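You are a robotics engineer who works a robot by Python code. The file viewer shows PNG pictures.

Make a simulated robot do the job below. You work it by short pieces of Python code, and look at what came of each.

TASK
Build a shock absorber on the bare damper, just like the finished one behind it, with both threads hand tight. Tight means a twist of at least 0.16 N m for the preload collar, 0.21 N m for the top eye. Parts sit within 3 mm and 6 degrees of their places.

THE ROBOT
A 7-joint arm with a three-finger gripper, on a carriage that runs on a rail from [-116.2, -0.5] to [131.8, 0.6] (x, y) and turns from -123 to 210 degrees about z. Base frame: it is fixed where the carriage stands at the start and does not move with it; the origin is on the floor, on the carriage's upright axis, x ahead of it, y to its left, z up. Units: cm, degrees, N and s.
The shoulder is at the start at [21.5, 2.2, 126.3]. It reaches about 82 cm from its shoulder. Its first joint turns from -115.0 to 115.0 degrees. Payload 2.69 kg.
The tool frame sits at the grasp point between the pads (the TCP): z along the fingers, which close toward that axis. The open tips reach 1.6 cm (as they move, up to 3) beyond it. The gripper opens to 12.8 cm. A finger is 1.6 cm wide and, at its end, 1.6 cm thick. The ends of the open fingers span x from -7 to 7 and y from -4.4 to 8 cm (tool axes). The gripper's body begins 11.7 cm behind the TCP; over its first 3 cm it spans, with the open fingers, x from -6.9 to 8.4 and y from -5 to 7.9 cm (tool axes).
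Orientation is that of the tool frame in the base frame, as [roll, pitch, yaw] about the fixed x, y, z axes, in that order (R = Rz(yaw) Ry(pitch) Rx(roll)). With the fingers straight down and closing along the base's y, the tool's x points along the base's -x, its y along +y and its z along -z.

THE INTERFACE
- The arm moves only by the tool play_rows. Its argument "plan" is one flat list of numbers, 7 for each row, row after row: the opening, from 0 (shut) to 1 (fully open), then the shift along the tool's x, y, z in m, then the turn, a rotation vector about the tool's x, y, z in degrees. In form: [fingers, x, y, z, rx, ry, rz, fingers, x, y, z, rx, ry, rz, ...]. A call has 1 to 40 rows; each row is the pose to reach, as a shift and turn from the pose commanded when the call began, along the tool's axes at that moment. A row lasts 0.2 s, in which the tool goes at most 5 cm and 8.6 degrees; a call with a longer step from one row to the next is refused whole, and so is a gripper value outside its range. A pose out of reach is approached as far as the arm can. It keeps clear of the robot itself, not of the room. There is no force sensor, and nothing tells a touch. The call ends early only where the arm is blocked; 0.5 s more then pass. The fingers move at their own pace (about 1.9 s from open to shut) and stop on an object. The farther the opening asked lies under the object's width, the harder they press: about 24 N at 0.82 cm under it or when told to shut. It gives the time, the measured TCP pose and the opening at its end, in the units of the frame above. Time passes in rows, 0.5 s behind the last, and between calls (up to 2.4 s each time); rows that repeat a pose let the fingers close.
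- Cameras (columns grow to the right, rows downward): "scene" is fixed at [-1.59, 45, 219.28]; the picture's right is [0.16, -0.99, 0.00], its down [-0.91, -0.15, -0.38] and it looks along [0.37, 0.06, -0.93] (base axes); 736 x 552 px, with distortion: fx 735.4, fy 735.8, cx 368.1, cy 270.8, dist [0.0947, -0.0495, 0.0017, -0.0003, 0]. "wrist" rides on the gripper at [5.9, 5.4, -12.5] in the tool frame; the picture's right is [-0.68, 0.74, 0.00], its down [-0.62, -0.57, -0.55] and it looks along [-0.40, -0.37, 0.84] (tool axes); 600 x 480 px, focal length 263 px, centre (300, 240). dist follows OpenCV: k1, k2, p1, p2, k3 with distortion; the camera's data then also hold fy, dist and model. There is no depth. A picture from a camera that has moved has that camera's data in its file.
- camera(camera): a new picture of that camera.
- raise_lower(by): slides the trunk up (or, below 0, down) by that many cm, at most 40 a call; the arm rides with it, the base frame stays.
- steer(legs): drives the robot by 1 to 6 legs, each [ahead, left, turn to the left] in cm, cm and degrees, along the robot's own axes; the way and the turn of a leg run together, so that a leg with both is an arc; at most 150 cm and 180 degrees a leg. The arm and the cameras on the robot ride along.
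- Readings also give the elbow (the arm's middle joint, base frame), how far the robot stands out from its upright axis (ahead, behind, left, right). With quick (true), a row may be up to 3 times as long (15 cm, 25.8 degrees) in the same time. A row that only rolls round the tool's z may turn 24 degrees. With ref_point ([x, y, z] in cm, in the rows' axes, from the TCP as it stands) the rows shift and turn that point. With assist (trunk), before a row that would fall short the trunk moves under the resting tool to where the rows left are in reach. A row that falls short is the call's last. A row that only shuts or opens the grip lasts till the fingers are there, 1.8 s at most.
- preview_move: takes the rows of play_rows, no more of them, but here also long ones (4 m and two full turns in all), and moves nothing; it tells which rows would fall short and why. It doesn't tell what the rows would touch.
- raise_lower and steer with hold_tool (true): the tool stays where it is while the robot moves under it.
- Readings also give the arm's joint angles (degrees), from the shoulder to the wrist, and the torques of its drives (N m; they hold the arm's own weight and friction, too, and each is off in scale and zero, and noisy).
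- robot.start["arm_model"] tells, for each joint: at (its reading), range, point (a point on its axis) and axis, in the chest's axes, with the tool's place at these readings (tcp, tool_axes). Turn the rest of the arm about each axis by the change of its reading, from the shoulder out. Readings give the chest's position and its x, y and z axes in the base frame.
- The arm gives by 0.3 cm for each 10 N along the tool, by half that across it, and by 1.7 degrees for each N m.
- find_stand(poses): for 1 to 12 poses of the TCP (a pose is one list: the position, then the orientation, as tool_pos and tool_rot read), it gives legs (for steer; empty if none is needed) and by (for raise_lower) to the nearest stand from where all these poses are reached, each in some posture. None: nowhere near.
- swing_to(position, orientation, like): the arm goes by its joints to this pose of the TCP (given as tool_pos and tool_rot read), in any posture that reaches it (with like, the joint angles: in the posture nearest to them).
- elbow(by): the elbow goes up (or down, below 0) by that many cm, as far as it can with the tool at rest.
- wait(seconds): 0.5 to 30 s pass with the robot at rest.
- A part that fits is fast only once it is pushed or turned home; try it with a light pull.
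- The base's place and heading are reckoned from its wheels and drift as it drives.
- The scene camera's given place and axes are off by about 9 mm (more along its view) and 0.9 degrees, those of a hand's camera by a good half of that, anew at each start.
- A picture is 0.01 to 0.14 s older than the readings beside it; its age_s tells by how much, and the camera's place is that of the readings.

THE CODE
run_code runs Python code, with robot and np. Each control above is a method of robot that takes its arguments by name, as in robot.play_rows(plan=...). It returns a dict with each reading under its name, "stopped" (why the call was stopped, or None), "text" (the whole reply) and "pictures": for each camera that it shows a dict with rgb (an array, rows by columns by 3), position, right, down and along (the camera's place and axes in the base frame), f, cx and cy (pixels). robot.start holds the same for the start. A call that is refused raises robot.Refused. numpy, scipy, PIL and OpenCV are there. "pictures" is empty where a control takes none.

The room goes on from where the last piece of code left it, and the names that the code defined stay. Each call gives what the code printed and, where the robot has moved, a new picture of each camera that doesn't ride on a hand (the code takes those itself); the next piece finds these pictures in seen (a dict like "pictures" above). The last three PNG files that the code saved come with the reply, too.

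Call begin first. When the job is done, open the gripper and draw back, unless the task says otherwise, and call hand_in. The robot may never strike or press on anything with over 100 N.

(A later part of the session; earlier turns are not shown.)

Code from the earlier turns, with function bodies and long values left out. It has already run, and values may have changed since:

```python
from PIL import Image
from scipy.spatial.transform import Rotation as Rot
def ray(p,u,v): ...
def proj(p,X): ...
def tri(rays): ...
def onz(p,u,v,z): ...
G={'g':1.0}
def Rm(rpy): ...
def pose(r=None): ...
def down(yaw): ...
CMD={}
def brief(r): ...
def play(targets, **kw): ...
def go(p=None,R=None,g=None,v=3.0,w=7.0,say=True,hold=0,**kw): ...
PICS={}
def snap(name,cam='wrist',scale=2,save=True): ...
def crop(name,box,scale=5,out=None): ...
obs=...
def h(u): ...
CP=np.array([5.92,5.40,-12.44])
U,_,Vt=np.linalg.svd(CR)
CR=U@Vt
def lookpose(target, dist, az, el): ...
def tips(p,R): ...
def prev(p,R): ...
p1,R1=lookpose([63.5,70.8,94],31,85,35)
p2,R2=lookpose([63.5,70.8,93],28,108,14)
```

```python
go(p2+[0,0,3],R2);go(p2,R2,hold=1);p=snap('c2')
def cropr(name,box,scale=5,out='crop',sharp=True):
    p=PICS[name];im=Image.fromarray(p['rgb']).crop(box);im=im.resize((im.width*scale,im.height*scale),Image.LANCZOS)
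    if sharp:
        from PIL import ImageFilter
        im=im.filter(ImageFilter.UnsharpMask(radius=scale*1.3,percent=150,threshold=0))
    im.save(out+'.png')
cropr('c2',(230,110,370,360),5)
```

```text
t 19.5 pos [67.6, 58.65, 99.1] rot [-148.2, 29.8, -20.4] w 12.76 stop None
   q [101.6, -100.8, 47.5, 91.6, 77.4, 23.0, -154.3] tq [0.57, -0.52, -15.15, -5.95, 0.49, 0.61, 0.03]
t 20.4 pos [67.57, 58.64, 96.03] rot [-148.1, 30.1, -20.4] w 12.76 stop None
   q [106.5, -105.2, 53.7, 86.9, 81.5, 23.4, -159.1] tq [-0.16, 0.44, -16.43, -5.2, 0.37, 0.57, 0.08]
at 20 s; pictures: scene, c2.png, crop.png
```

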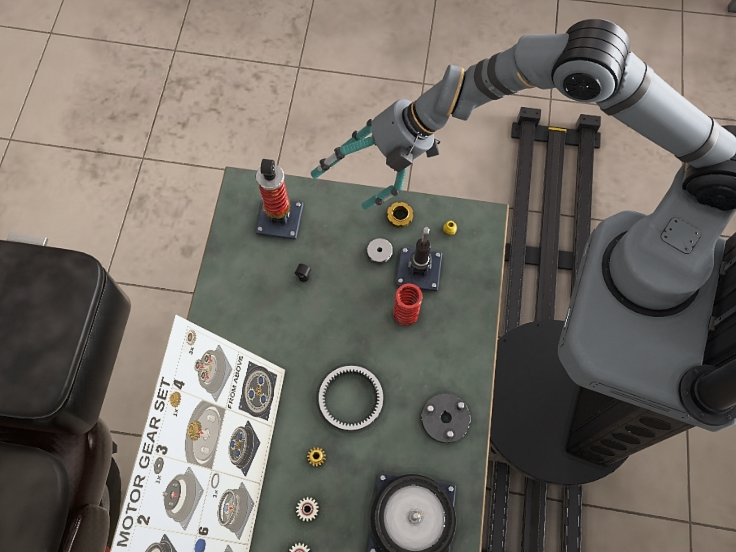

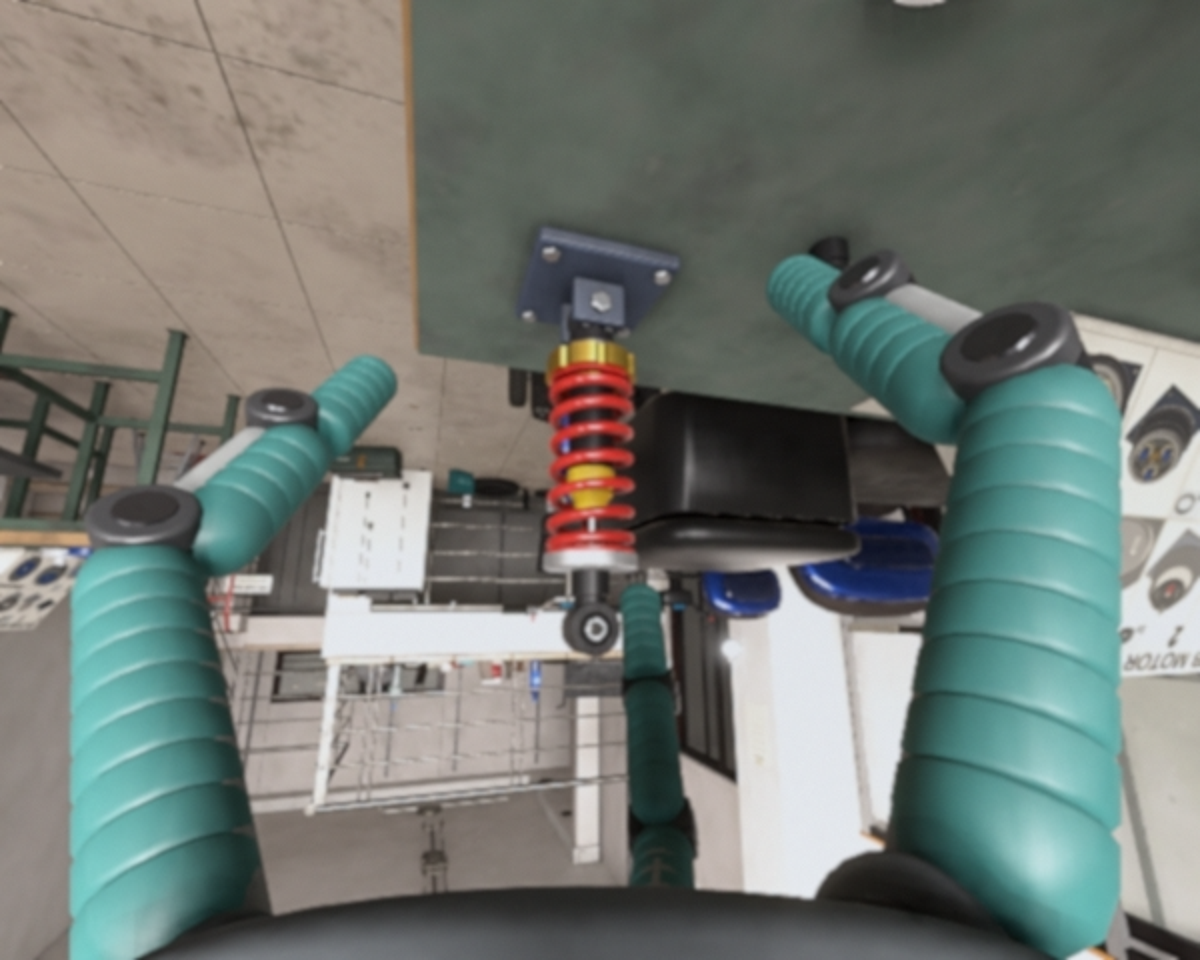

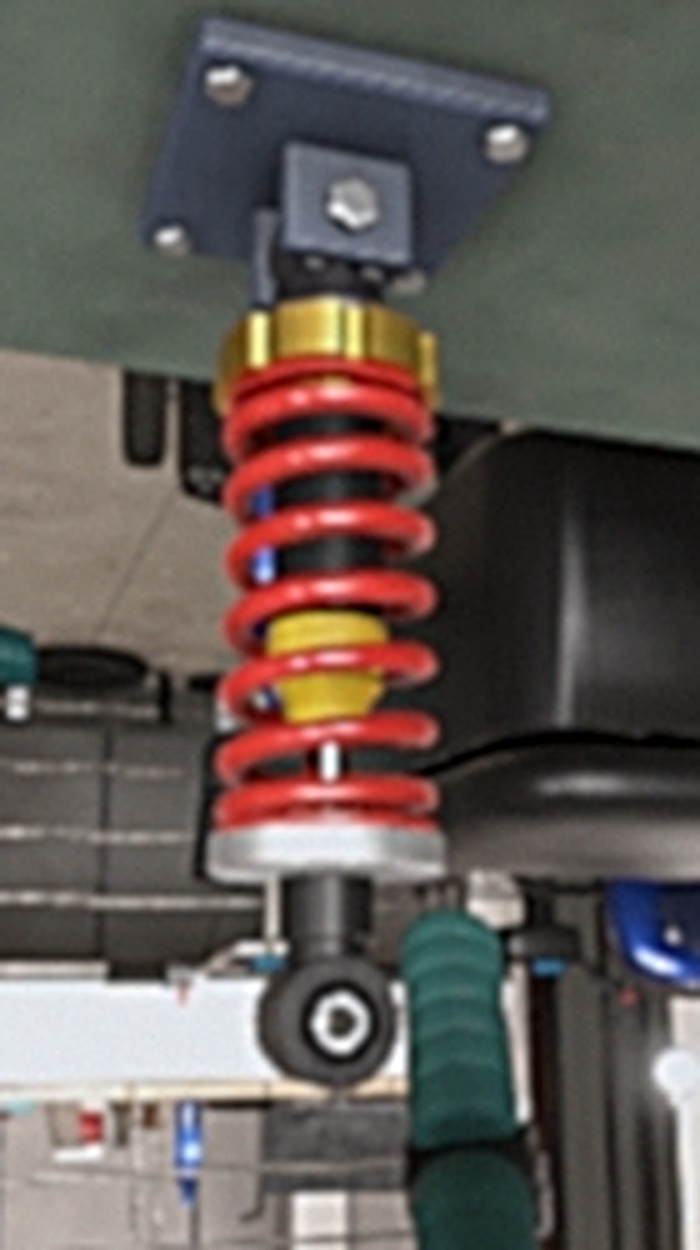

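```python
go(CMD['p']+[0,-1,10])
go([68,48,108],down(0))
p3,R3=lookpose([56.7,42.2,91],26,175,22);print(p3,Rot.from_matrix(R3).as_euler('xyz',degrees=True));print(tips(p3,R3))
print(prev(p3,R3))
```

```text
t 21.7 pos [67.4, 57.5, 106.13] rot [-148.2, 30.1, -20.5] w 12.76 stop None
   q [93.7, -93.1, 34.8, 100.3, 66.7, 23.9, -143.1] tq [0.22, 0.68, -13.52, -6.15, 0.41, 0.39, 0.09]
t 23.7 pos [68.11, 48.1, 107.99] rot [-180.0, -0.3, 0.3] w 12.76 stop None
   q [53.1, -58.8, 20.5, 99.9, -19.7, 70.1, -114.7] tq [0.23, 0.71, -10.4, -5.47, -0.06, 0.21, 0.07]
[67.08847406 41.24329463 95.08583404] [-154.90895453   24.87073723   43.22186832]
[[ 69.9  35.5  90.9]
 [ 68.7  48.3  92.5]
 [ 60.1  40.2  97.9]
 [ 80.7  40.1 100.7]]
would fall short: row 1 (row 1: joint 1, 7 at its end (1 is at the shoulder); short by 3.9 cm and 13.0 degrees; another posture of the arm reaches the last pose; with assist the robot looks for a place from which the rows are in reach)
at 24 s; pictures: scene
```

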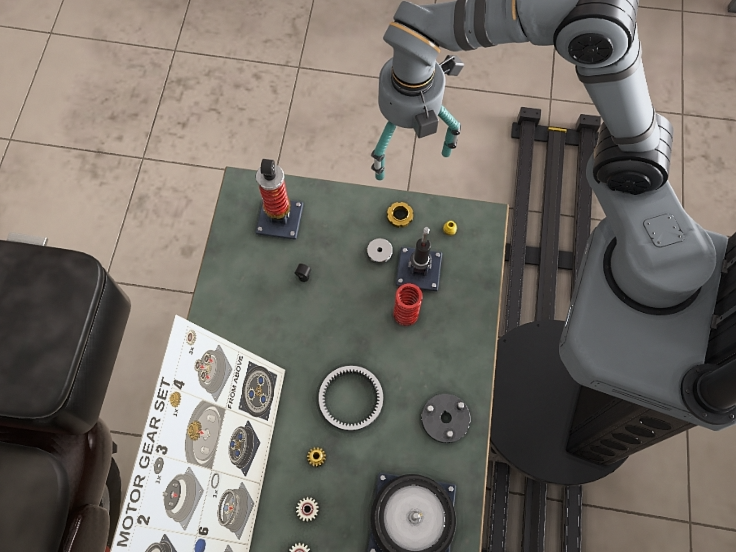

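```python
snap('d0')
for az in [150,140,130]:
    p3,R3=lookpose([56.7,42.2,92],28,az,28);print(az,p3,Rot.from_matrix(R3).as_euler('xyz',degrees=True));print(tips(p3,R3))
    print(prev(p3,R3))
```

```text
150 [66.82078377 36.30174169 98.09286946] [-159.69205078   20.79867569   16.36358428]
[[ 67.2  29.7  94.3]
 [ 71.4  41.9  95.6]
 [ 59.8  38.4 100.2]
 [ 78.1  29.8 105.1]]
would fall short: row 1 (row 1: joint 1, 7 at its end (1 is at the shoulder); short by 0.8 cm and 2.0 degrees; another posture of the arm reaches the last pose; with assist the robot looks for a place from which the rows are in reach)
140 [65.64280452 34.63389383 98.09286946] [-159.69205078   20.79867569    6.36358428]
[[ 64.9  28.   94.3]
 [ 71.2  39.3  95.6]
 [ 59.1  38.  100.2]
 [ 75.6  26.3 105.1]]
would fall short: row 1 (row 1: joint 1, 7 at its end (1 is at the shoulder); short by 0.8 cm and 1.0 degrees; another posture of the arm reaches the last pose; with assist the robot looks for a place from which the rows are in reach)
130 [64.19310268 33.19593828 98.09286946] [-159.69205078   20.79867569   -3.63641572]
[[ 62.3  26.8  94.3]
 [ 70.4  36.8  95.6]
 [ 58.3  37.6 100.2]
 [ 72.6  23.3 105.1]]
would fall short: row 1 (row 1: joint 1, 7 at its end (1 is at the shoulder); short by 1.1 cm and 2.0 degrees; another posture of the arm reaches the last pose; with assist the robot looks for a place from which the rows are in reach)
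at 24 s; pictures: scene, d0.png
```

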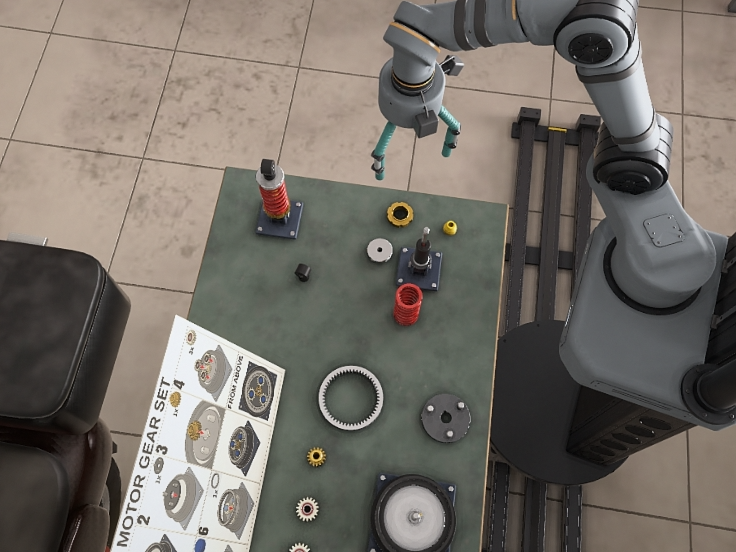

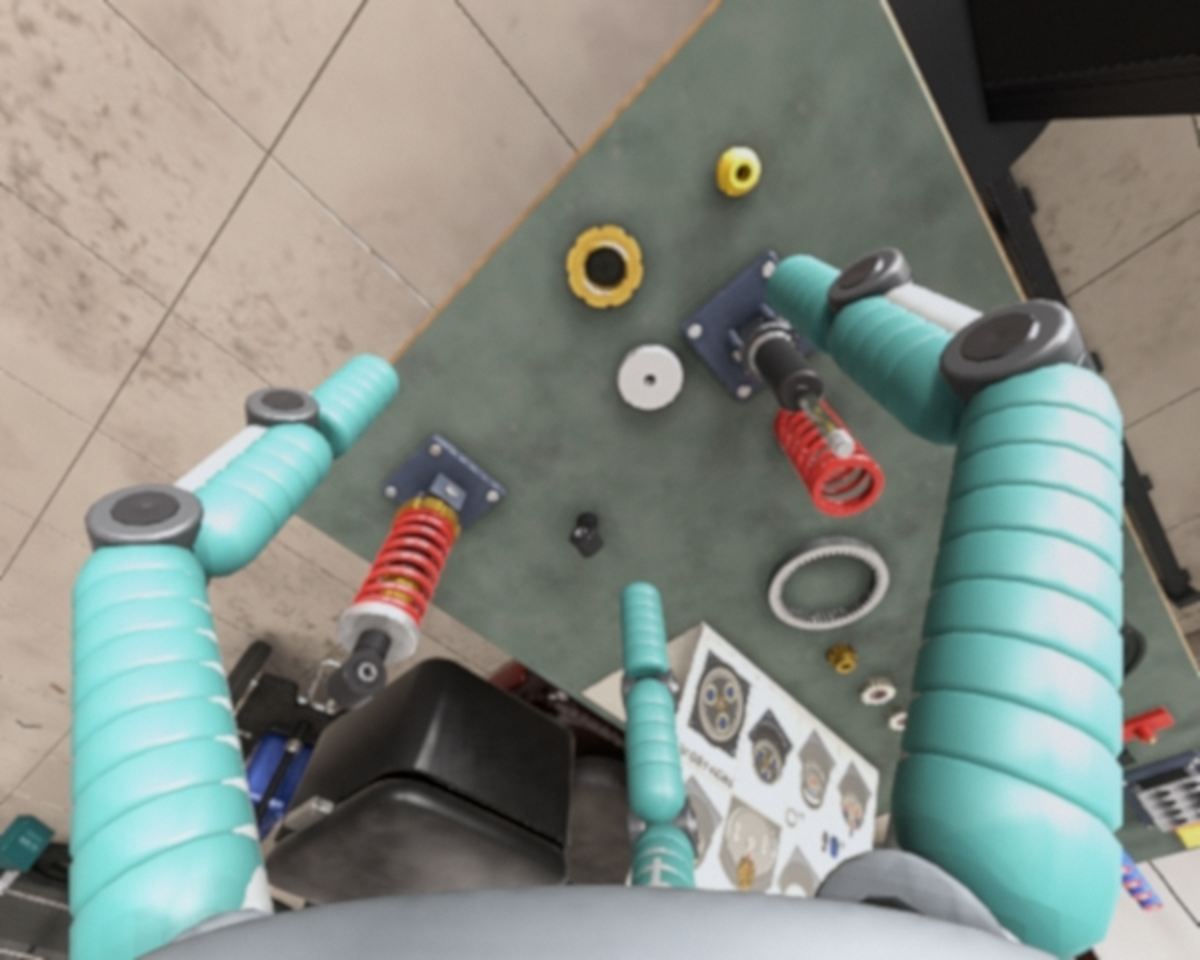

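```python
def roll(dyaw,g=None,step=20,say=True,dz=0,**kw):
    # turn about world z by dyaw (explicit direction)
    p0,R0=CMD['p'].copy(),CMD['R'].copy();g=G['g'] if g is None else g
    n=int(max(1,np.ceil(abs(dyaw)/step)))
    T=[(g,p0+np.array([0,0,dz*i/n]),Rot.from_euler('z',dyaw*i/n,degrees=True).as_matrix()@R0) for i in range(1,n+1)]
    for i in range(0,len(T),40):
        r=play(T[i:i+40],**kw)
        if r['stopped']:break
    if say:brief(r)
    return r
go([56,50,108]);roll(-180)
p3,R3=lookpose([56.7,42.2,90],28,-55,30);print(p3,Rot.from_matrix(R3).as_euler('xyz',degrees=True));print(tips(p3,R3))
print(prev(p3,R3));snap('d1')
print(tri([ray(PICS['d0'],352,311),ray(PICS['b2'],335,294),ray(PICS['b1'],547,69)]))
```

```text
t 25.3 pos [56.01, 49.99, 107.94] rot [179.8, -0.4, 0.2] w 12.76 stop None
   q [41.6, -64.3, 20.5, 100.1, -19.7, 70.1, -97.6] tq [0.72, -0.15, -10.78, -5.07, 0.1, 0.02, -0.02]
t 27.5 pos [56.03, 50.12, 108.02] rot [-179.7, 0.3, 179.6] w 12.76 stop None
   q [37.8, -59.6, 19.1, 102.4, -19.3, 69.2, 82.2] tq [0.36, 0.18, -10.01, -5.46, 0.13, 0.17, 0.01]
[50.14622367 51.64283722 96.49797003] [-161.22663091   19.41177915  170.83601301]
[[ 52.5  57.9  92.8]
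 [ 43.6  48.6  94. ]
 [ 55.7  46.7  98.4]
 [ 42.8  62.1 104. ]]
every row is in reach
(array([32.48451614, 64.74683125, 79.85648618]), [np.float64(0.16944935445111287), np.float64(0.19874236690755995), np.float64(0.07746664149171249)])
at 27 s; pictures: scene, d1.png
```

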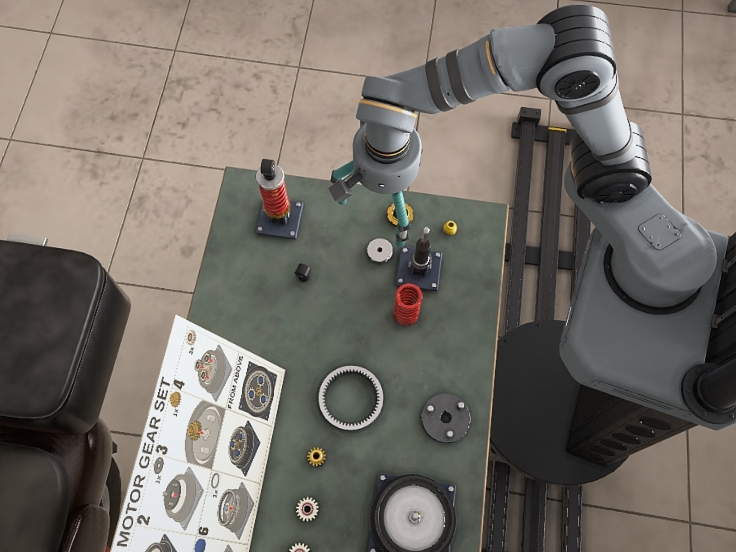

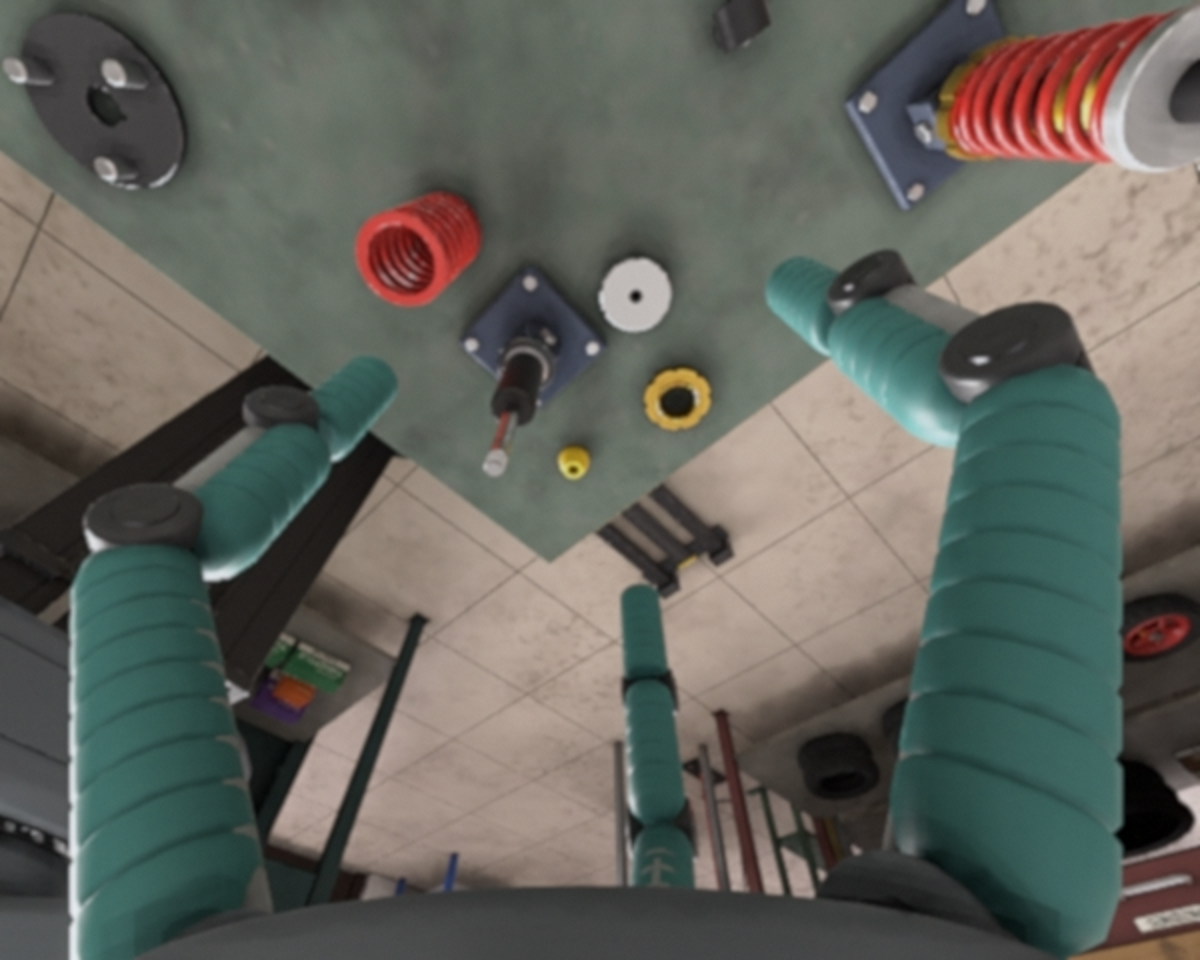

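```python
go(p3+[0,0,8],R3);go(p3,R3,hold=1);snap('d2');cropr('d2',(220,130,420,370),5)
```

```text
t 29.0 pos [50.08, 51.66, 104.39] rot [-161.1, 19.7, 170.6] w 12.76 stop None
   q [12.4, -42.0, 42.3, 77.7, -40.1, 104.0, 90.9] tq [0.7, -0.25, -13.64, -4.18, -0.12, 0.54, 0.07]
t 30.3 pos [50.29, 51.65, 96.48] rot [-161.1, 19.7, 170.7] w 12.76 stop None
   q [15.3, -45.5, 51.3, 80.5, -33.5, 88.5, 99.6] tq [1.04, -0.39, -14.44, -3.93, -0.08, 0.59, 0.07]
at 30 s; pictures: scene, d2.png, crop.png
```

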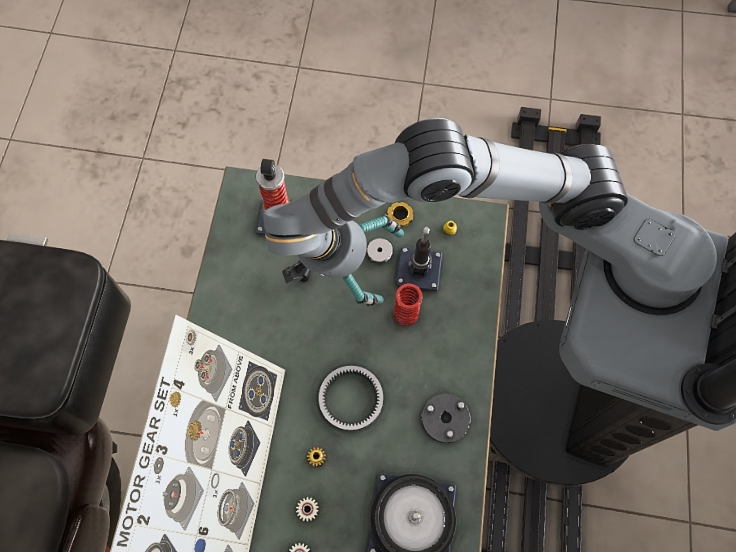

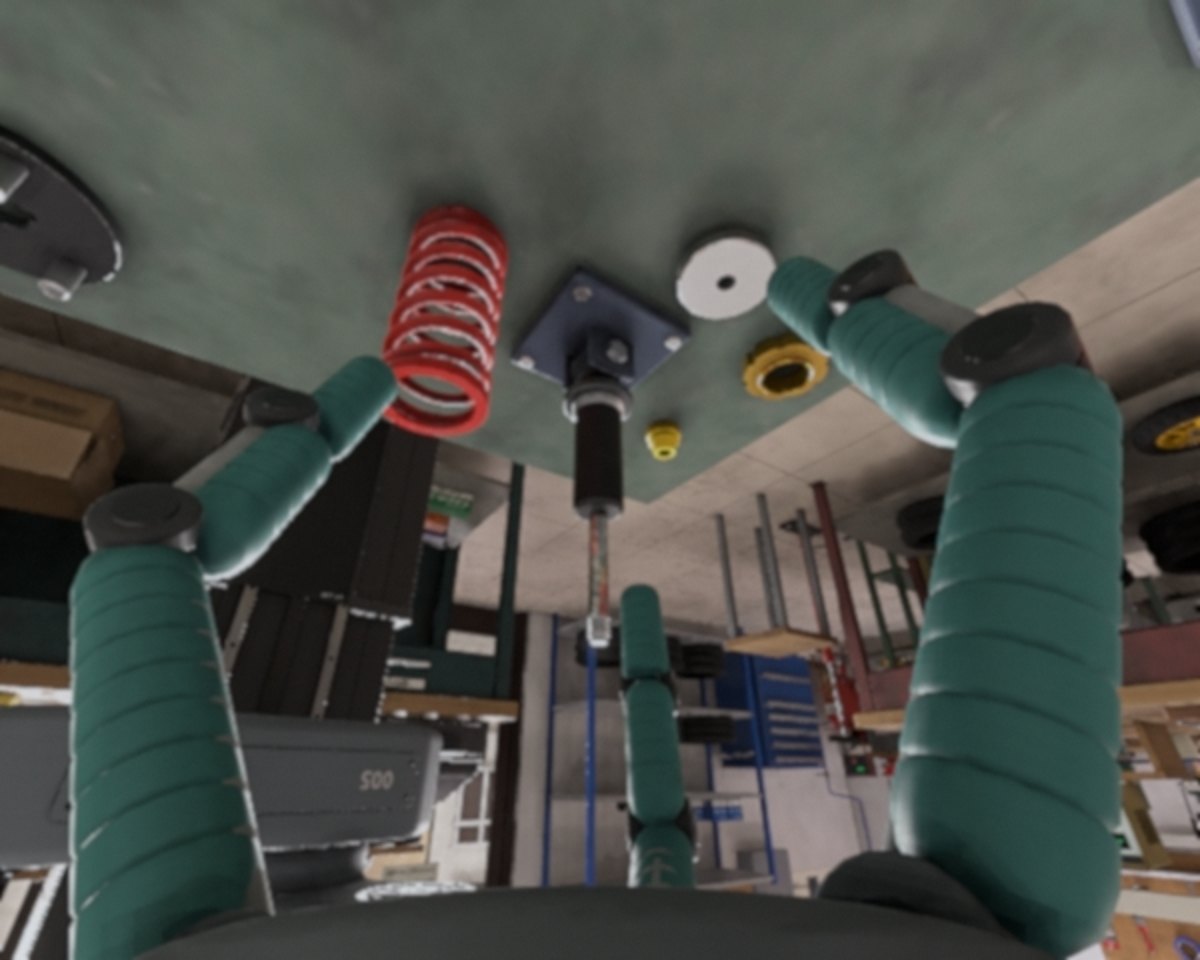

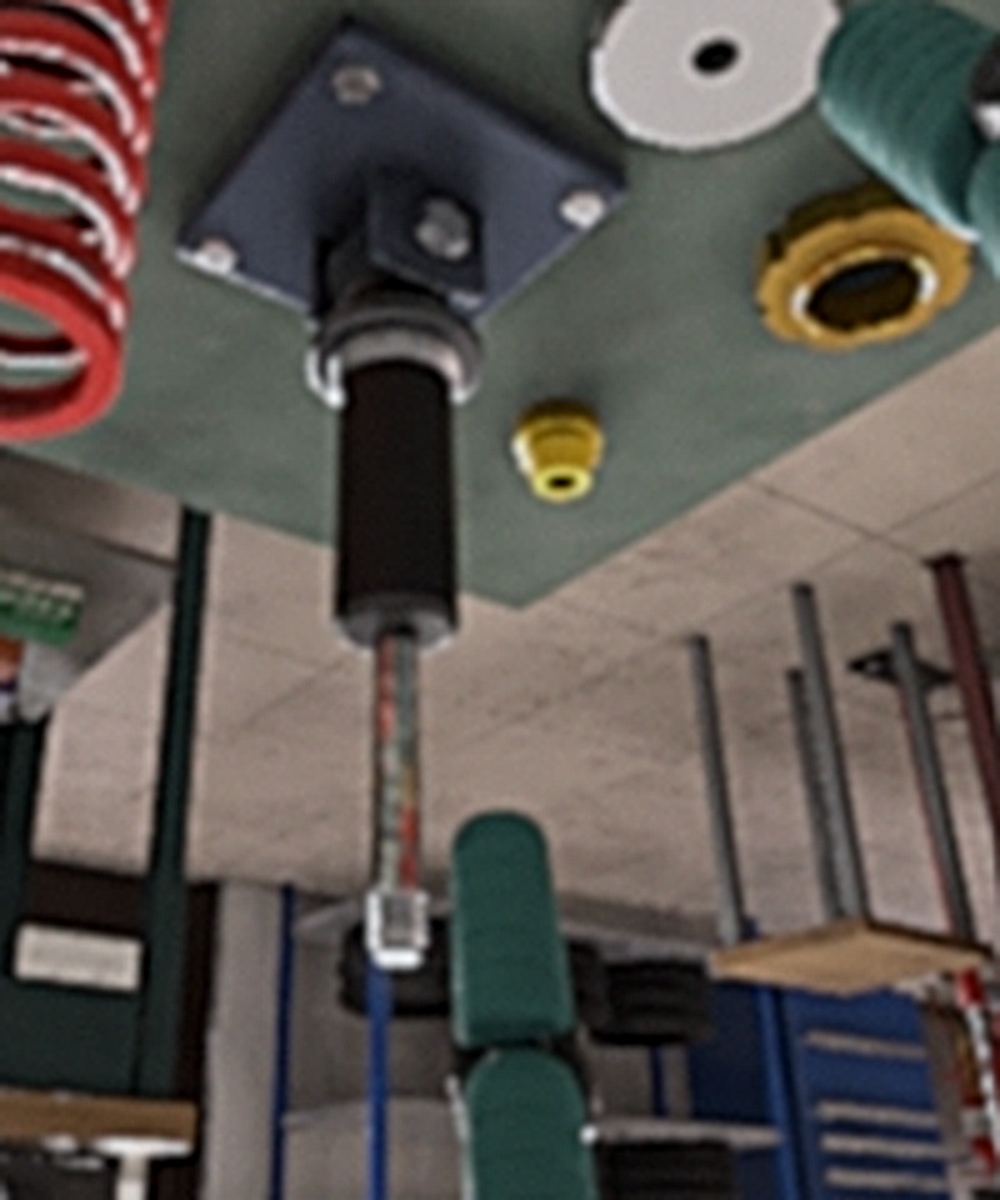

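```python
from scipy.optimize import least_squares
from scipy import ndimage as ndi
def blob(p,u,v,rad,sign):
    g=p['rgb'].astype(float).mean(2)*sign
    for it in range(4):
        yy,xx=np.mgrid[int(round(v))-rad-2:int(round(v))+rad+3,int(round(u))-rad-2:int(round(u))+rad+3]
        if yy.min()<0 or xx.min()<0 or yy.max()>=480 or xx.max()>=600: return u,v
        d=np.hypot(xx-u,yy-v);w=g[yy,xx];m=d<=rad
        lo=np.median(w[(d>rad-1)&(d<rad+1)]);hi=w[m].max();t=lo+0.35*(hi-lo)
        ww=np.clip(w-t,0,0.35*(hi-lo))*m
        u,v=(ww*xx).sum()/ww.sum(),(ww*yy).sum()/ww.sum()
    return u,v
obs['rod'].update({'d1':(494.5,464)})
obs['seat'].update({'d0':(650,379),'d1':(636,296),'d2':(726,283)})
obs['bump'].update({'d0':(743,172),'d1':(573,469),'d2':(665,453)})
obs['bA'].update({'d1':(471,345),'d2':(526,363)})
obs['bB'].update({'d0':(744,391),'d1':(530,283),'d2':(582,294)})
obs['bC'].update({'d0':(695,331),'d1':(593,349),'d2':(674,343)})
obs['bD'].update({'d0':(768,269)})
obs['f1']={'a1':(758,363),'b1':(804,465),'b2':(416,483),'c1':(644,311),'c2':(662,277),'d0':(493,495),'d1':(868,101)}
obs['f2']={'a1':(714,411),'b1':(750,513),'c1':(550,318),'c2':(551,254),'d0':(436,450),'d1':(916,192)}
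obs['f3']={'a1':(801,397),'b1':(852,501),'b2':(387,528),'c1':(646,380),'d1':(976,6)}
obs['f4']={'c2':(528,316),'d0':(391,491)}
obs['feye'].update({'c1':(598,589),'c2':(596,628),'d0':(368,672)})
OB={}
for n,o in obs.items():
    if n in('collar','spring'):continue
    OB[n]={}
    for k,u in o.items():
        u=h(u)
        if n[0] in 'bf' and n not in('bump','feye'): u2=blob(PICS[k],*u,6,1)
        elif n in('seat','bump'): u2=blob(PICS[k],*u,5 if n=='seat' else 4,-1)
        else: u2=u
        if np.hypot(u2[0]-u[0],u2[1]-u[1])>1.2: print(n,k,u,u2);u2=u
        OB[n][k]=u2
def toolavg(p):
    Rc=np.stack([p['right'],p['down'],p['along']],1);R=Rc@CR.T;U,_,Vt=np.linalg.svd(R);R=U@Vt
    t=p['position']-R@CP
    return (t+p['tool'][0])/2,Rot.from_matrix([R,p['tool'][1]]).mean().as_matrix()
def BA(OB,skip=()):
    views=sorted({k for o in OB.values() for k in o if k not in skip});names=list(OB)
    T={k:toolavg(PICS[k]) for k in views}
    X0=[tri([ray(PICS[k],*u) for k,u in OB[n].items()])[0] for n in names]
    def f(x):
        cp=CP+x[:3];cr=CR@Rot.from_rotvec(np.radians(x[3:6])).as_matrix()
        res=list(x[:3]/0.4)+list(x[3:6]/0.5);C={}
        for i,k in enumerate(views):
            e=x[6+6*i:12+6*i];res+=list(e[:3]/0.06)+list(e[3:]/0.1)
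            t,R=T[k];R=R@Rot.from_rotvec(np.radians(e[3:])).as_matrix();C[k]=(t+e[:3]+R@cp,R@cr)
        o=6+6*len(views)
        for j,n in enumerate(names):
            for k,u in OB[n].items():
                if k in skip: continue
                c=C[k][1].T@(x[o+3*j:o+3*j+3]-C[k][0]);s=0.35 if n not in('rod','feye') else 0.7
                res+=[(300+263*c[0]/c[2]-u[0])/s,(240+263*c[1]/c[2]-u[1])/s]
        return np.array(res)
    x0=np.r_[np.zeros(6+6*len(views)),np.ravel(X0)]
    s=least_squares(f,x0,loss='soft_l1');x=s.x;cov=np.linalg.inv(s.jac.T@s.jac);sd=np.sqrt(np.diag(cov))
    print('cost',s.cost,len(s.fun),'cam',x[:6].round(3),sd[:6].round(3))
    for i,k in enumerate(views):print(k,x[6+6*i:12+6*i].round(2))
    o=6+6*len(views);P={}
    for j,n in enumerate(names):P[n]=x[o+3*j:o+3*j+3];print(n,P[n].round(2),sd[o+3*j:o+3*j+3].round(2))
    return x[:6],P
cal,P=BA(OB)
print(np.mean([P[k] for k in ['bA','bB','bC','bD']],0),np.mean([P[k] for k in ['f1','f2','f3','f4']],0))
```

```text
f1 a1 (378.75, 181.25) (np.float64(377.0840085993054), np.float64(180.66749352295903))
f1 b1 (401.75, 232.25) (np.float64(400.1634256582751), np.float64(231.14676512324593))
f1 b2 (207.75, 241.25) (np.float64(208.27708614511104), np.float64(239.07516172569464))
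f2 a1 (356.75, 205.25) (np.float64(355.7497406639004), np.float64(201.5725816908714))
f2 b1 (374.75, 256.25) (np.float64(372.9844401668271), np.float64(254.12159127366056))
f2 c1 (274.75, 158.75) (np.float64(274.75303069979515), np.float64(156.09799904496373))
f2 c2 (275.25, 126.75) (np.float64(274.22839152833427), np.float64(124.95289884700306))
f2 d0 (217.75, 224.75) (np.float64(219.73253766386225), np.float64(222.57053414204657))
cost 18.187958911844532 196 cam [ 0.232  0.226 -0.858 -0.174  0.077  0.027] [0.099 0.091 0.189 0.145 0.128 0.155]
a1 [-0.02  0.01 -0.01 -0.06  0.02 -0.01]
b1 [ 0.09  0.03 -0.02  0.05 -0.03  0.04]
b2 [ 0.01 -0.01  0.03 -0.    0.01 -0.04]
b3 [-0.02  0.01 -0.01 -0.02 -0.01  0.06]
c1 [-0.   -0.01 -0.02 -0.01  0.01  0.  ]
c2 [-0.   -0.    0.02  0.   -0.01 -0.01]
d0 [ 0.   -0.01  0.07  0.02 -0.01  0.04]
d1 [ 0.02 -0.01 -0.01  0.03 -0.02 -0.07]
d2 [-0.03 -0.   -0.03 -0.    0.04 -0.03]
rod [56.64 42.2  98.59] [0.05 0.05 0.24]
seat [59.29 50.64 81.11] [0.04 0.04 0.17]
bump [66.58 37.02 82.25] [0.07 0.06 0.18]
bA [53.35 38.78 81.2 ] [0.06 0.06 0.18]
bB [53.31 45.57 81.1 ] [0.05 0.05 0.18]
bC [60.02 45.55 81.14] [0.04 0.04 0.18]
bD [60.08 38.8  81.26] [0.06 0.06 0.22]
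feye [ 63.55  71.19 101.13] [0.08 0.12 0.17]
f1 [60.24 68.86 81.08] [0.06 0.1  0.16]
f2 [66.91 68.83 81.23] [0.06 0.12 0.16]
f3 [60.18 75.41 81.33] [0.08 0.16 0.21]
f4 [66.97 75.48 81.1 ] [0.09 0.26 0.23]
[56.68990287 42.17687183 81.17435762] [63.57316108 72.14480779 81.18173174]
at 30 s; pictures: none, as the robot has not moved
```

```python
CP2=CP+cal[:3];CR2=CR@Rot.from_rotvec(np.radians(cal[3:6])).as_matrix()
def cam(k):
    p=PICS[k];t,R=toolavg(p);Rc=R@CR2
    return dict(rgb=p['rgb'],position=t+R@CP2,right=Rc[:,0],down=Rc[:,1],along=Rc[:,2],f=263.,cx=300.,cy=240.,tool=(t,R))
from PIL import ImageDraw,ImageFilter
def overlay(k,circles,box,scale=6,out='ov',pts=(),sharp=True,c=None):
    c=c or cam(k);im=Image.fromarray(c['rgb']).crop(box);im=im.resize((im.width*scale,im.height*scale),Image.LANCZOS)
    if sharp: im=im.filter(ImageFilter.UnsharpMask(radius=scale*1.2,percent=100,threshold=0))
    d=ImageDraw.Draw(im);a=np.linspace(0,2*np.pi,49)
    cols=['cyan','magenta','lime','orange','white','blue']
    for i,(x,y,z,r) in enumerate(circles):
        uv=(proj(c,np.stack([x+r*np.cos(a),y+r*np.sin(a),z+0*a],1))+0.5-box[:2])*scale
        for q in uv:d.ellipse([q[0]-1,q[1]-1,q[0]+1,q[1]+1],fill=cols[i%6])
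    for X in pts:
        q=(proj(c,X)[0]+0.5-box[:2])*scale;d.line([q[0]-6,q[1],q[0]+6,q[1]],fill='cyan');d.line([q[0],q[1]-6,q[0],q[1]+6],fill='cyan')
    im.save(out+'.png');return im
def axz(k,u,v,ax):
    # (z, signed lateral distance) at the ray's closest approach to a vertical axis
    o,d=ray(cam(k),u,v);t=((np.array(ax)-o[:2])@d[:2])/(d[:2]@d[:2]);X=o+t*d
    e=X[:2]-ax;return round(X[2],2),round((d[0]*e[1]-d[1]*e[0])/np.linalg.norm(d[:2]),2)
AX=np.array([56.68,42.18]);FX=np.array([63.57,72.14])
def c5(u,v,b,s=5):return (b[0]+u/s-0.5,b[1]+v/s-0.5)
print('bare')
for n,uv in dict(rodtopL=(368,955),rodtopR=(428,955),thrbotL=(368,897),rodL=(376,750),rodR=(420,750),bodytopL=(335,620),bodytopR=(459,620),thrL=(318,375),thrR=(475,375),flL=(308,360),flR=(483,355)).items():print(n,axz('d2',*c5(*uv,(220,130)),AX))
print('fin')
for n,uv in dict(eyeL=(257,1020),eyeR=(397,1020),eyetop=(327,1087),neckL=(285,900),neckR=(372,900),seatTL=(208,868),seatTR=(445,868),seatBL=(210,835),sprL=(217,750),sprR=(438,735),bumpL=(268,630),bumpR=(388,630),bumptop=(290,720),colTL=(215,405),colTR=(440,405),colBL=(218,350),colBR=(438,350)).items():print(n,axz('c2',*c5(*uv,(230,110)),FX))
overlay('d2',[(*AX,98.6,.55),(*AX,97.6,.55),(*AX,91.9,1.2),(*AX,85.6,1.65),(*AX,84.8,1.9)],(250,150,350,340),6,'ov1')
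overlay('c2',[(*FX,97.9,2.4),(*FX,97,2.4),(*FX,86.7,2.6),(*FX,85.4,2.6)],(250,140,350,340),6,'ov2')
```

```text
bare
rodtopL (np.float64(99.04), np.float64(-0.5))
rodtopR (np.float64(99.05), np.float64(0.61))
thrbotL (np.float64(97.96), np.float64(-0.51))
rodL (np.float64(95.0), np.float64(-0.37))
rodR (np.float64(95.01), np.float64(0.51))
bodytopL (np.float64(92.11), np.float64(-1.26))
bodytopR (np.float64(92.12), np.float64(1.37))
thrL (np.float64(85.7), np.float64(-1.79))
thrR (np.float64(85.72), np.float64(1.91))
flL (np.float64(85.29), np.float64(-2.04))
flR (np.float64(85.16), np.float64(2.12))
fin
eyeL (np.float64(101.07), np.float64(-1.5))
eyeR (np.float64(101.08), np.float64(1.5))
eyetop (np.float64(102.44), np.float64(0.0))
neckL (np.float64(98.55), np.float64(-0.92))
neckR (np.float64(98.55), np.float64(0.98))
seatTL (np.float64(97.87), np.float64(-2.61))
seatTR (np.float64(97.87), np.float64(2.58))
seatBL (np.float64(97.15), np.float64(-2.59))
sprL (np.float64(95.26), np.float64(-2.48))
sprR (np.float64(94.92), np.float64(2.48))
bumpL (np.float64(92.45), np.float64(-1.38))
bumpR (np.float64(92.44), np.float64(1.38))
bumptop (np.float64(94.54), np.float64(-0.85))
colTL (np.float64(86.97), np.float64(-2.71))
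colTR (np.float64(86.94), np.float64(2.67))
colBL (np.float64(85.54), np.float64(-2.67))
colBR (np.float64(85.5), np.float64(2.65))
at 30 s; pictures: ov1.png, ov2.png
```

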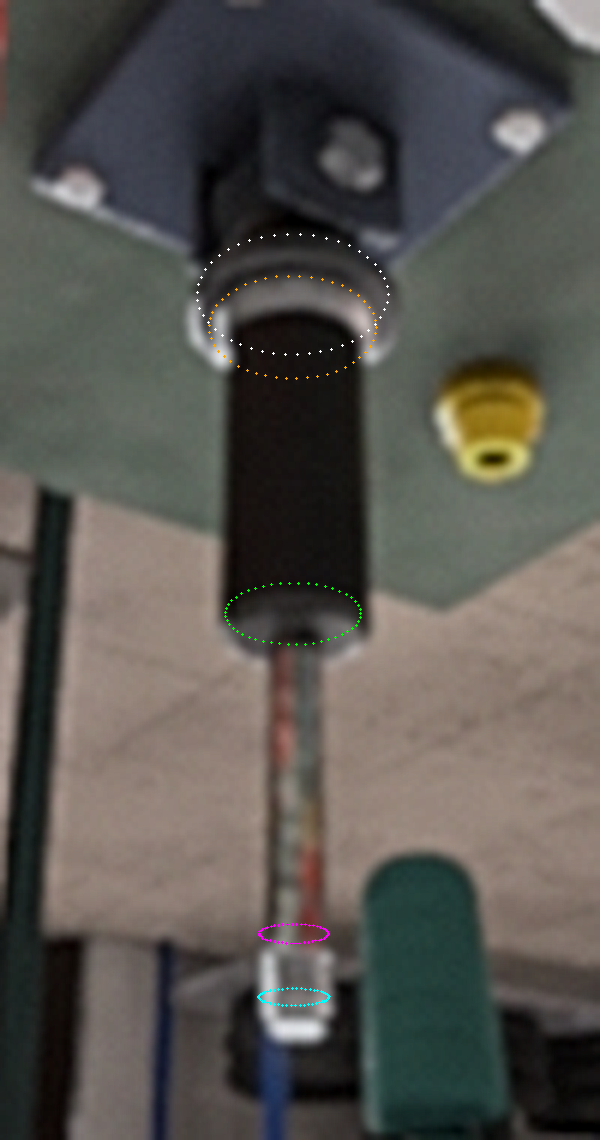

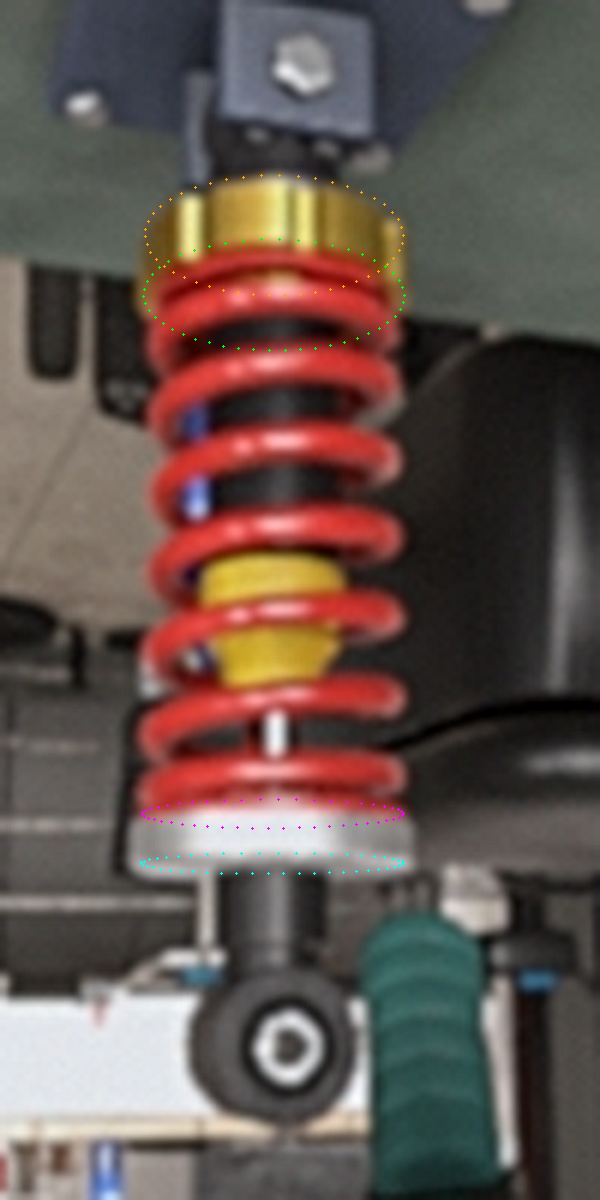

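```python
go(CMD['p']+[-1,1,10]);go([50,54,106],down(180))
ims=[];ims2=[]
for g in [0.75,0.55,0.42,0.2]:
    r=go(g=g,hold=3);snap('g%d'%(g*100),save=False);snap('sg%d'%(g*100),'scene',save=False)
    ims.append(PICS['g%d'%(g*100)]['rgb']);ims2.append(PICS['sg%d'%(g*100)]['rgb'][130:330,250:450])
Image.fromarray(np.vstack([np.hstack(ims[:2]),np.hstack(ims[2:])])).save('m.png')
Image.fromarray(np.vstack([np.hstack(ims2[:2]),np.hstack(ims2[2:])])).resize((1200,1200),Image.LANCZOS).save('m2.png')
```

```text
t 31.6 pos [49.23, 52.68, 106.41] rot [-161.5, 19.5, 170.6] w 12.76 stop None
   q [8.0, -37.0, 41.5, 73.9, -43.1, 109.8, 86.9] tq [0.08, 0.79, -13.66, -4.89, -0.32, 0.67, -0.02]
t 33.3 pos [49.93, 54.03, 105.91] rot [-180.0, 0.2, 179.9] w 12.76 stop None
   q [31.1, -59.1, 27.2, 94.1, -19.2, 69.0, 88.2] tq [0.92, -0.1, -11.94, -5.44, 0.07, 0.0, 0.04]
t 34.6 pos [49.96, 54.01, 105.92] rot [-180.0, 0.2, 179.9] w 9.59 stop None
   q [31.2, -59.1, 27.2, 94.2, -19.1, 69.0, 88.2] tq [0.52, 0.12, -11.82, -5.57, 0.01, 0.1, 0.03]
t 36.0 pos [49.96, 54.01, 105.92] rot [-180.0, 0.2, 179.9] w 6.98 stop None
   q [31.2, -59.1, 27.2, 94.2, -19.1, 69.0, 88.2] tq [0.54, 0.26, -11.99, -5.53, -0.02, 0.1, 0.01]
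t 37.4 pos [49.96, 54.01, 105.92] rot [-180.0, 0.2, 179.9] w 5.41 stop None
   q [31.2, -59.1, 27.2, 94.2, -19.1, 69.0, 88.2] tq [0.6, 0.2, -11.98, -5.37, 0.01, 0.09, 0.01]
t 38.8 pos [49.96, 54.01, 105.92] rot [-180.0, 0.2, 179.9] w 2.6 stop None
   q [31.2, -59.1, 27.2, 94.2, -19.1, 69.0, 88.2] tq [0.63, 0.24, -11.89, -5.27, 0.03, 0.11, 0.03]
at 39 s; pictures: scene, m.png, m2.png
```

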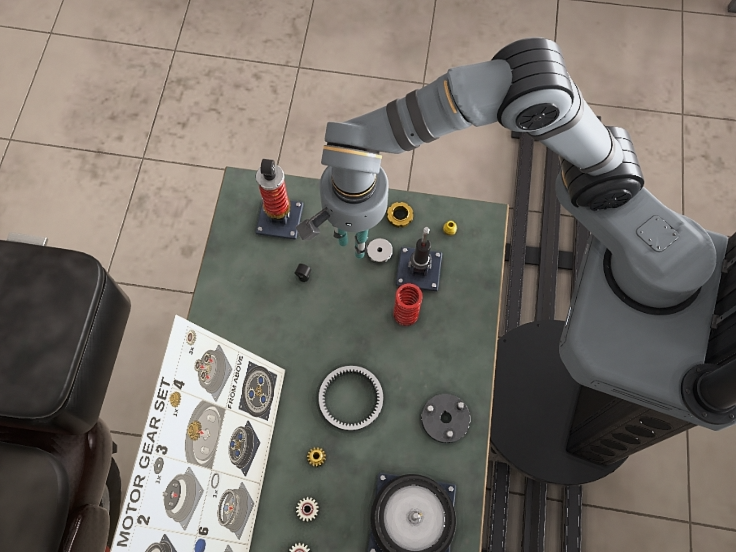

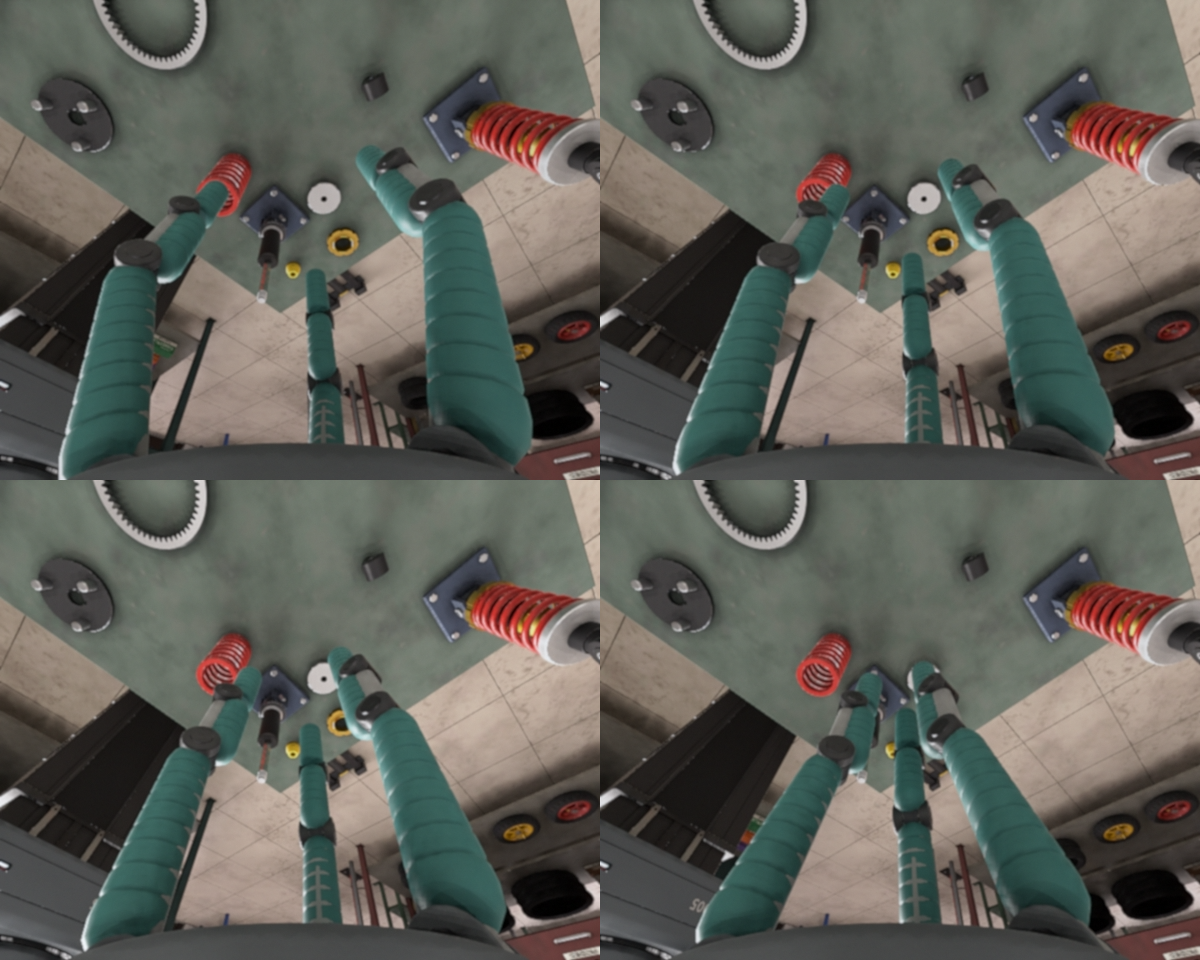

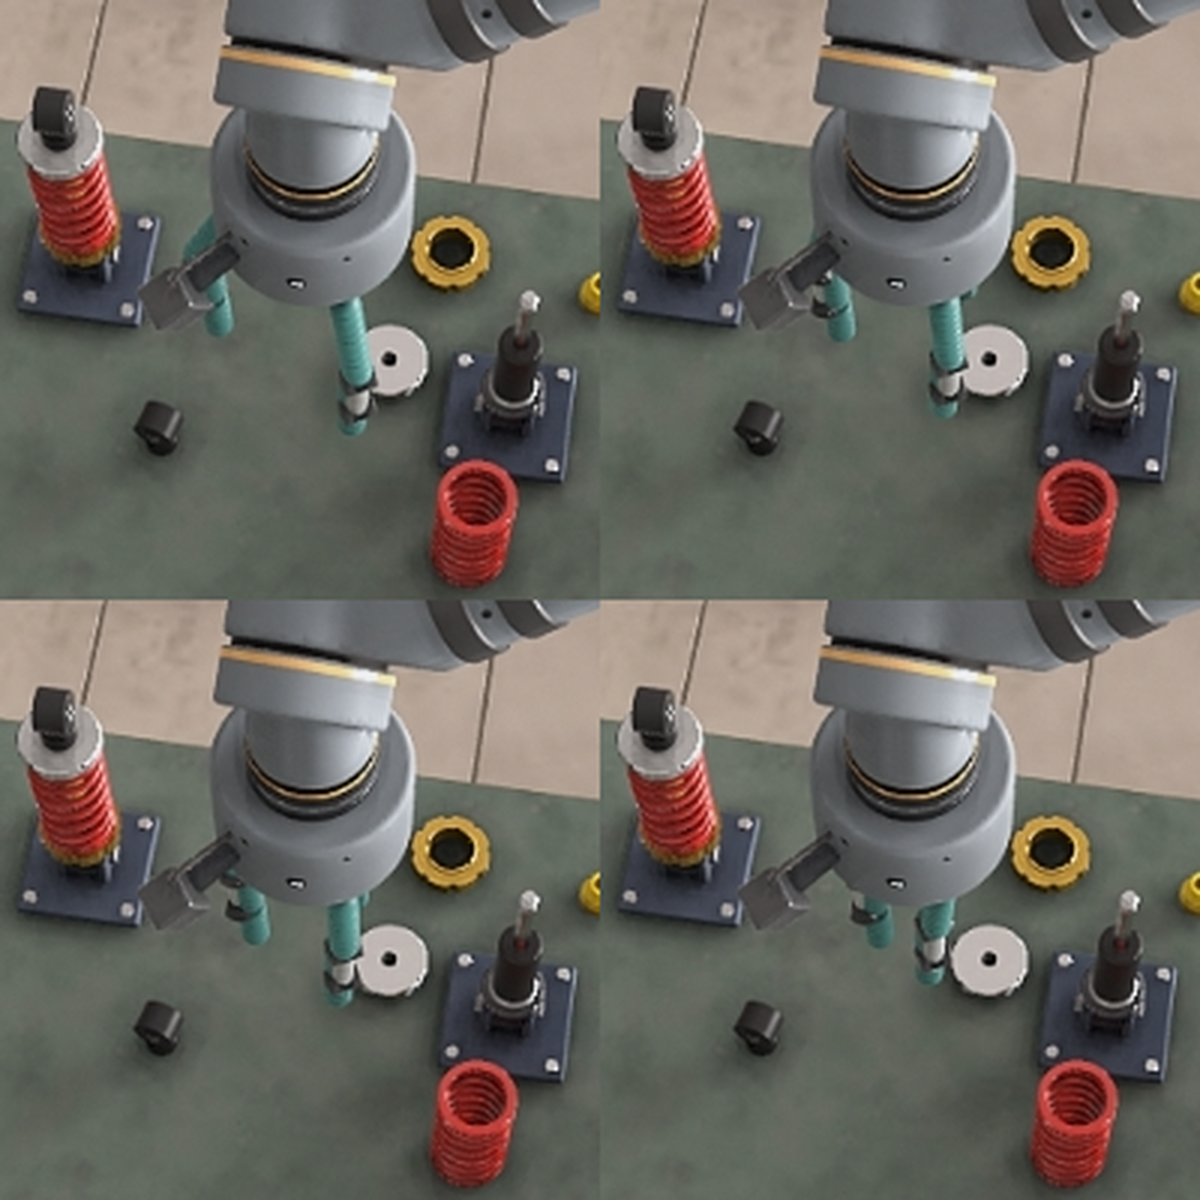

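```python
def toolcam(k):
    return dict(rgb=PICS[k]['rgb'],position=CP2,right=CR2[:,0],down=CR2[:,1],along=CR2[:,2],f=263.,cx=300.,cy=240.)
ims=[]
for k,w,zt in [('d1',12.76,1.6),('g55',6.98,2.8),('g42',5.41,3.0),('g20',2.6,3.0)]:
    cs=[]
    for a in [90,210,330]:
        R_=w/2+0.8;cs.append((R_*np.cos(np.radians(a)),R_*np.sin(np.radians(a)),zt-0.3,0.75))
    box=(160,110,430,330) if k=='d1' else (210,130,390,280)
    im=overlay(k,cs,box,3 if k=='d1' else 4,'tmp',c=toolcam(k));ims.append(im)
M=Image.new('RGB',(1540,1270))
for im,xy in zip(ims,[(0,0),(815,0),(0,665),(815,665)]):M.paste(im,xy)
M.save('m.png')
import os;os.remove('tmp.png')
```

```text
at 39 s; pictures: m.png
```

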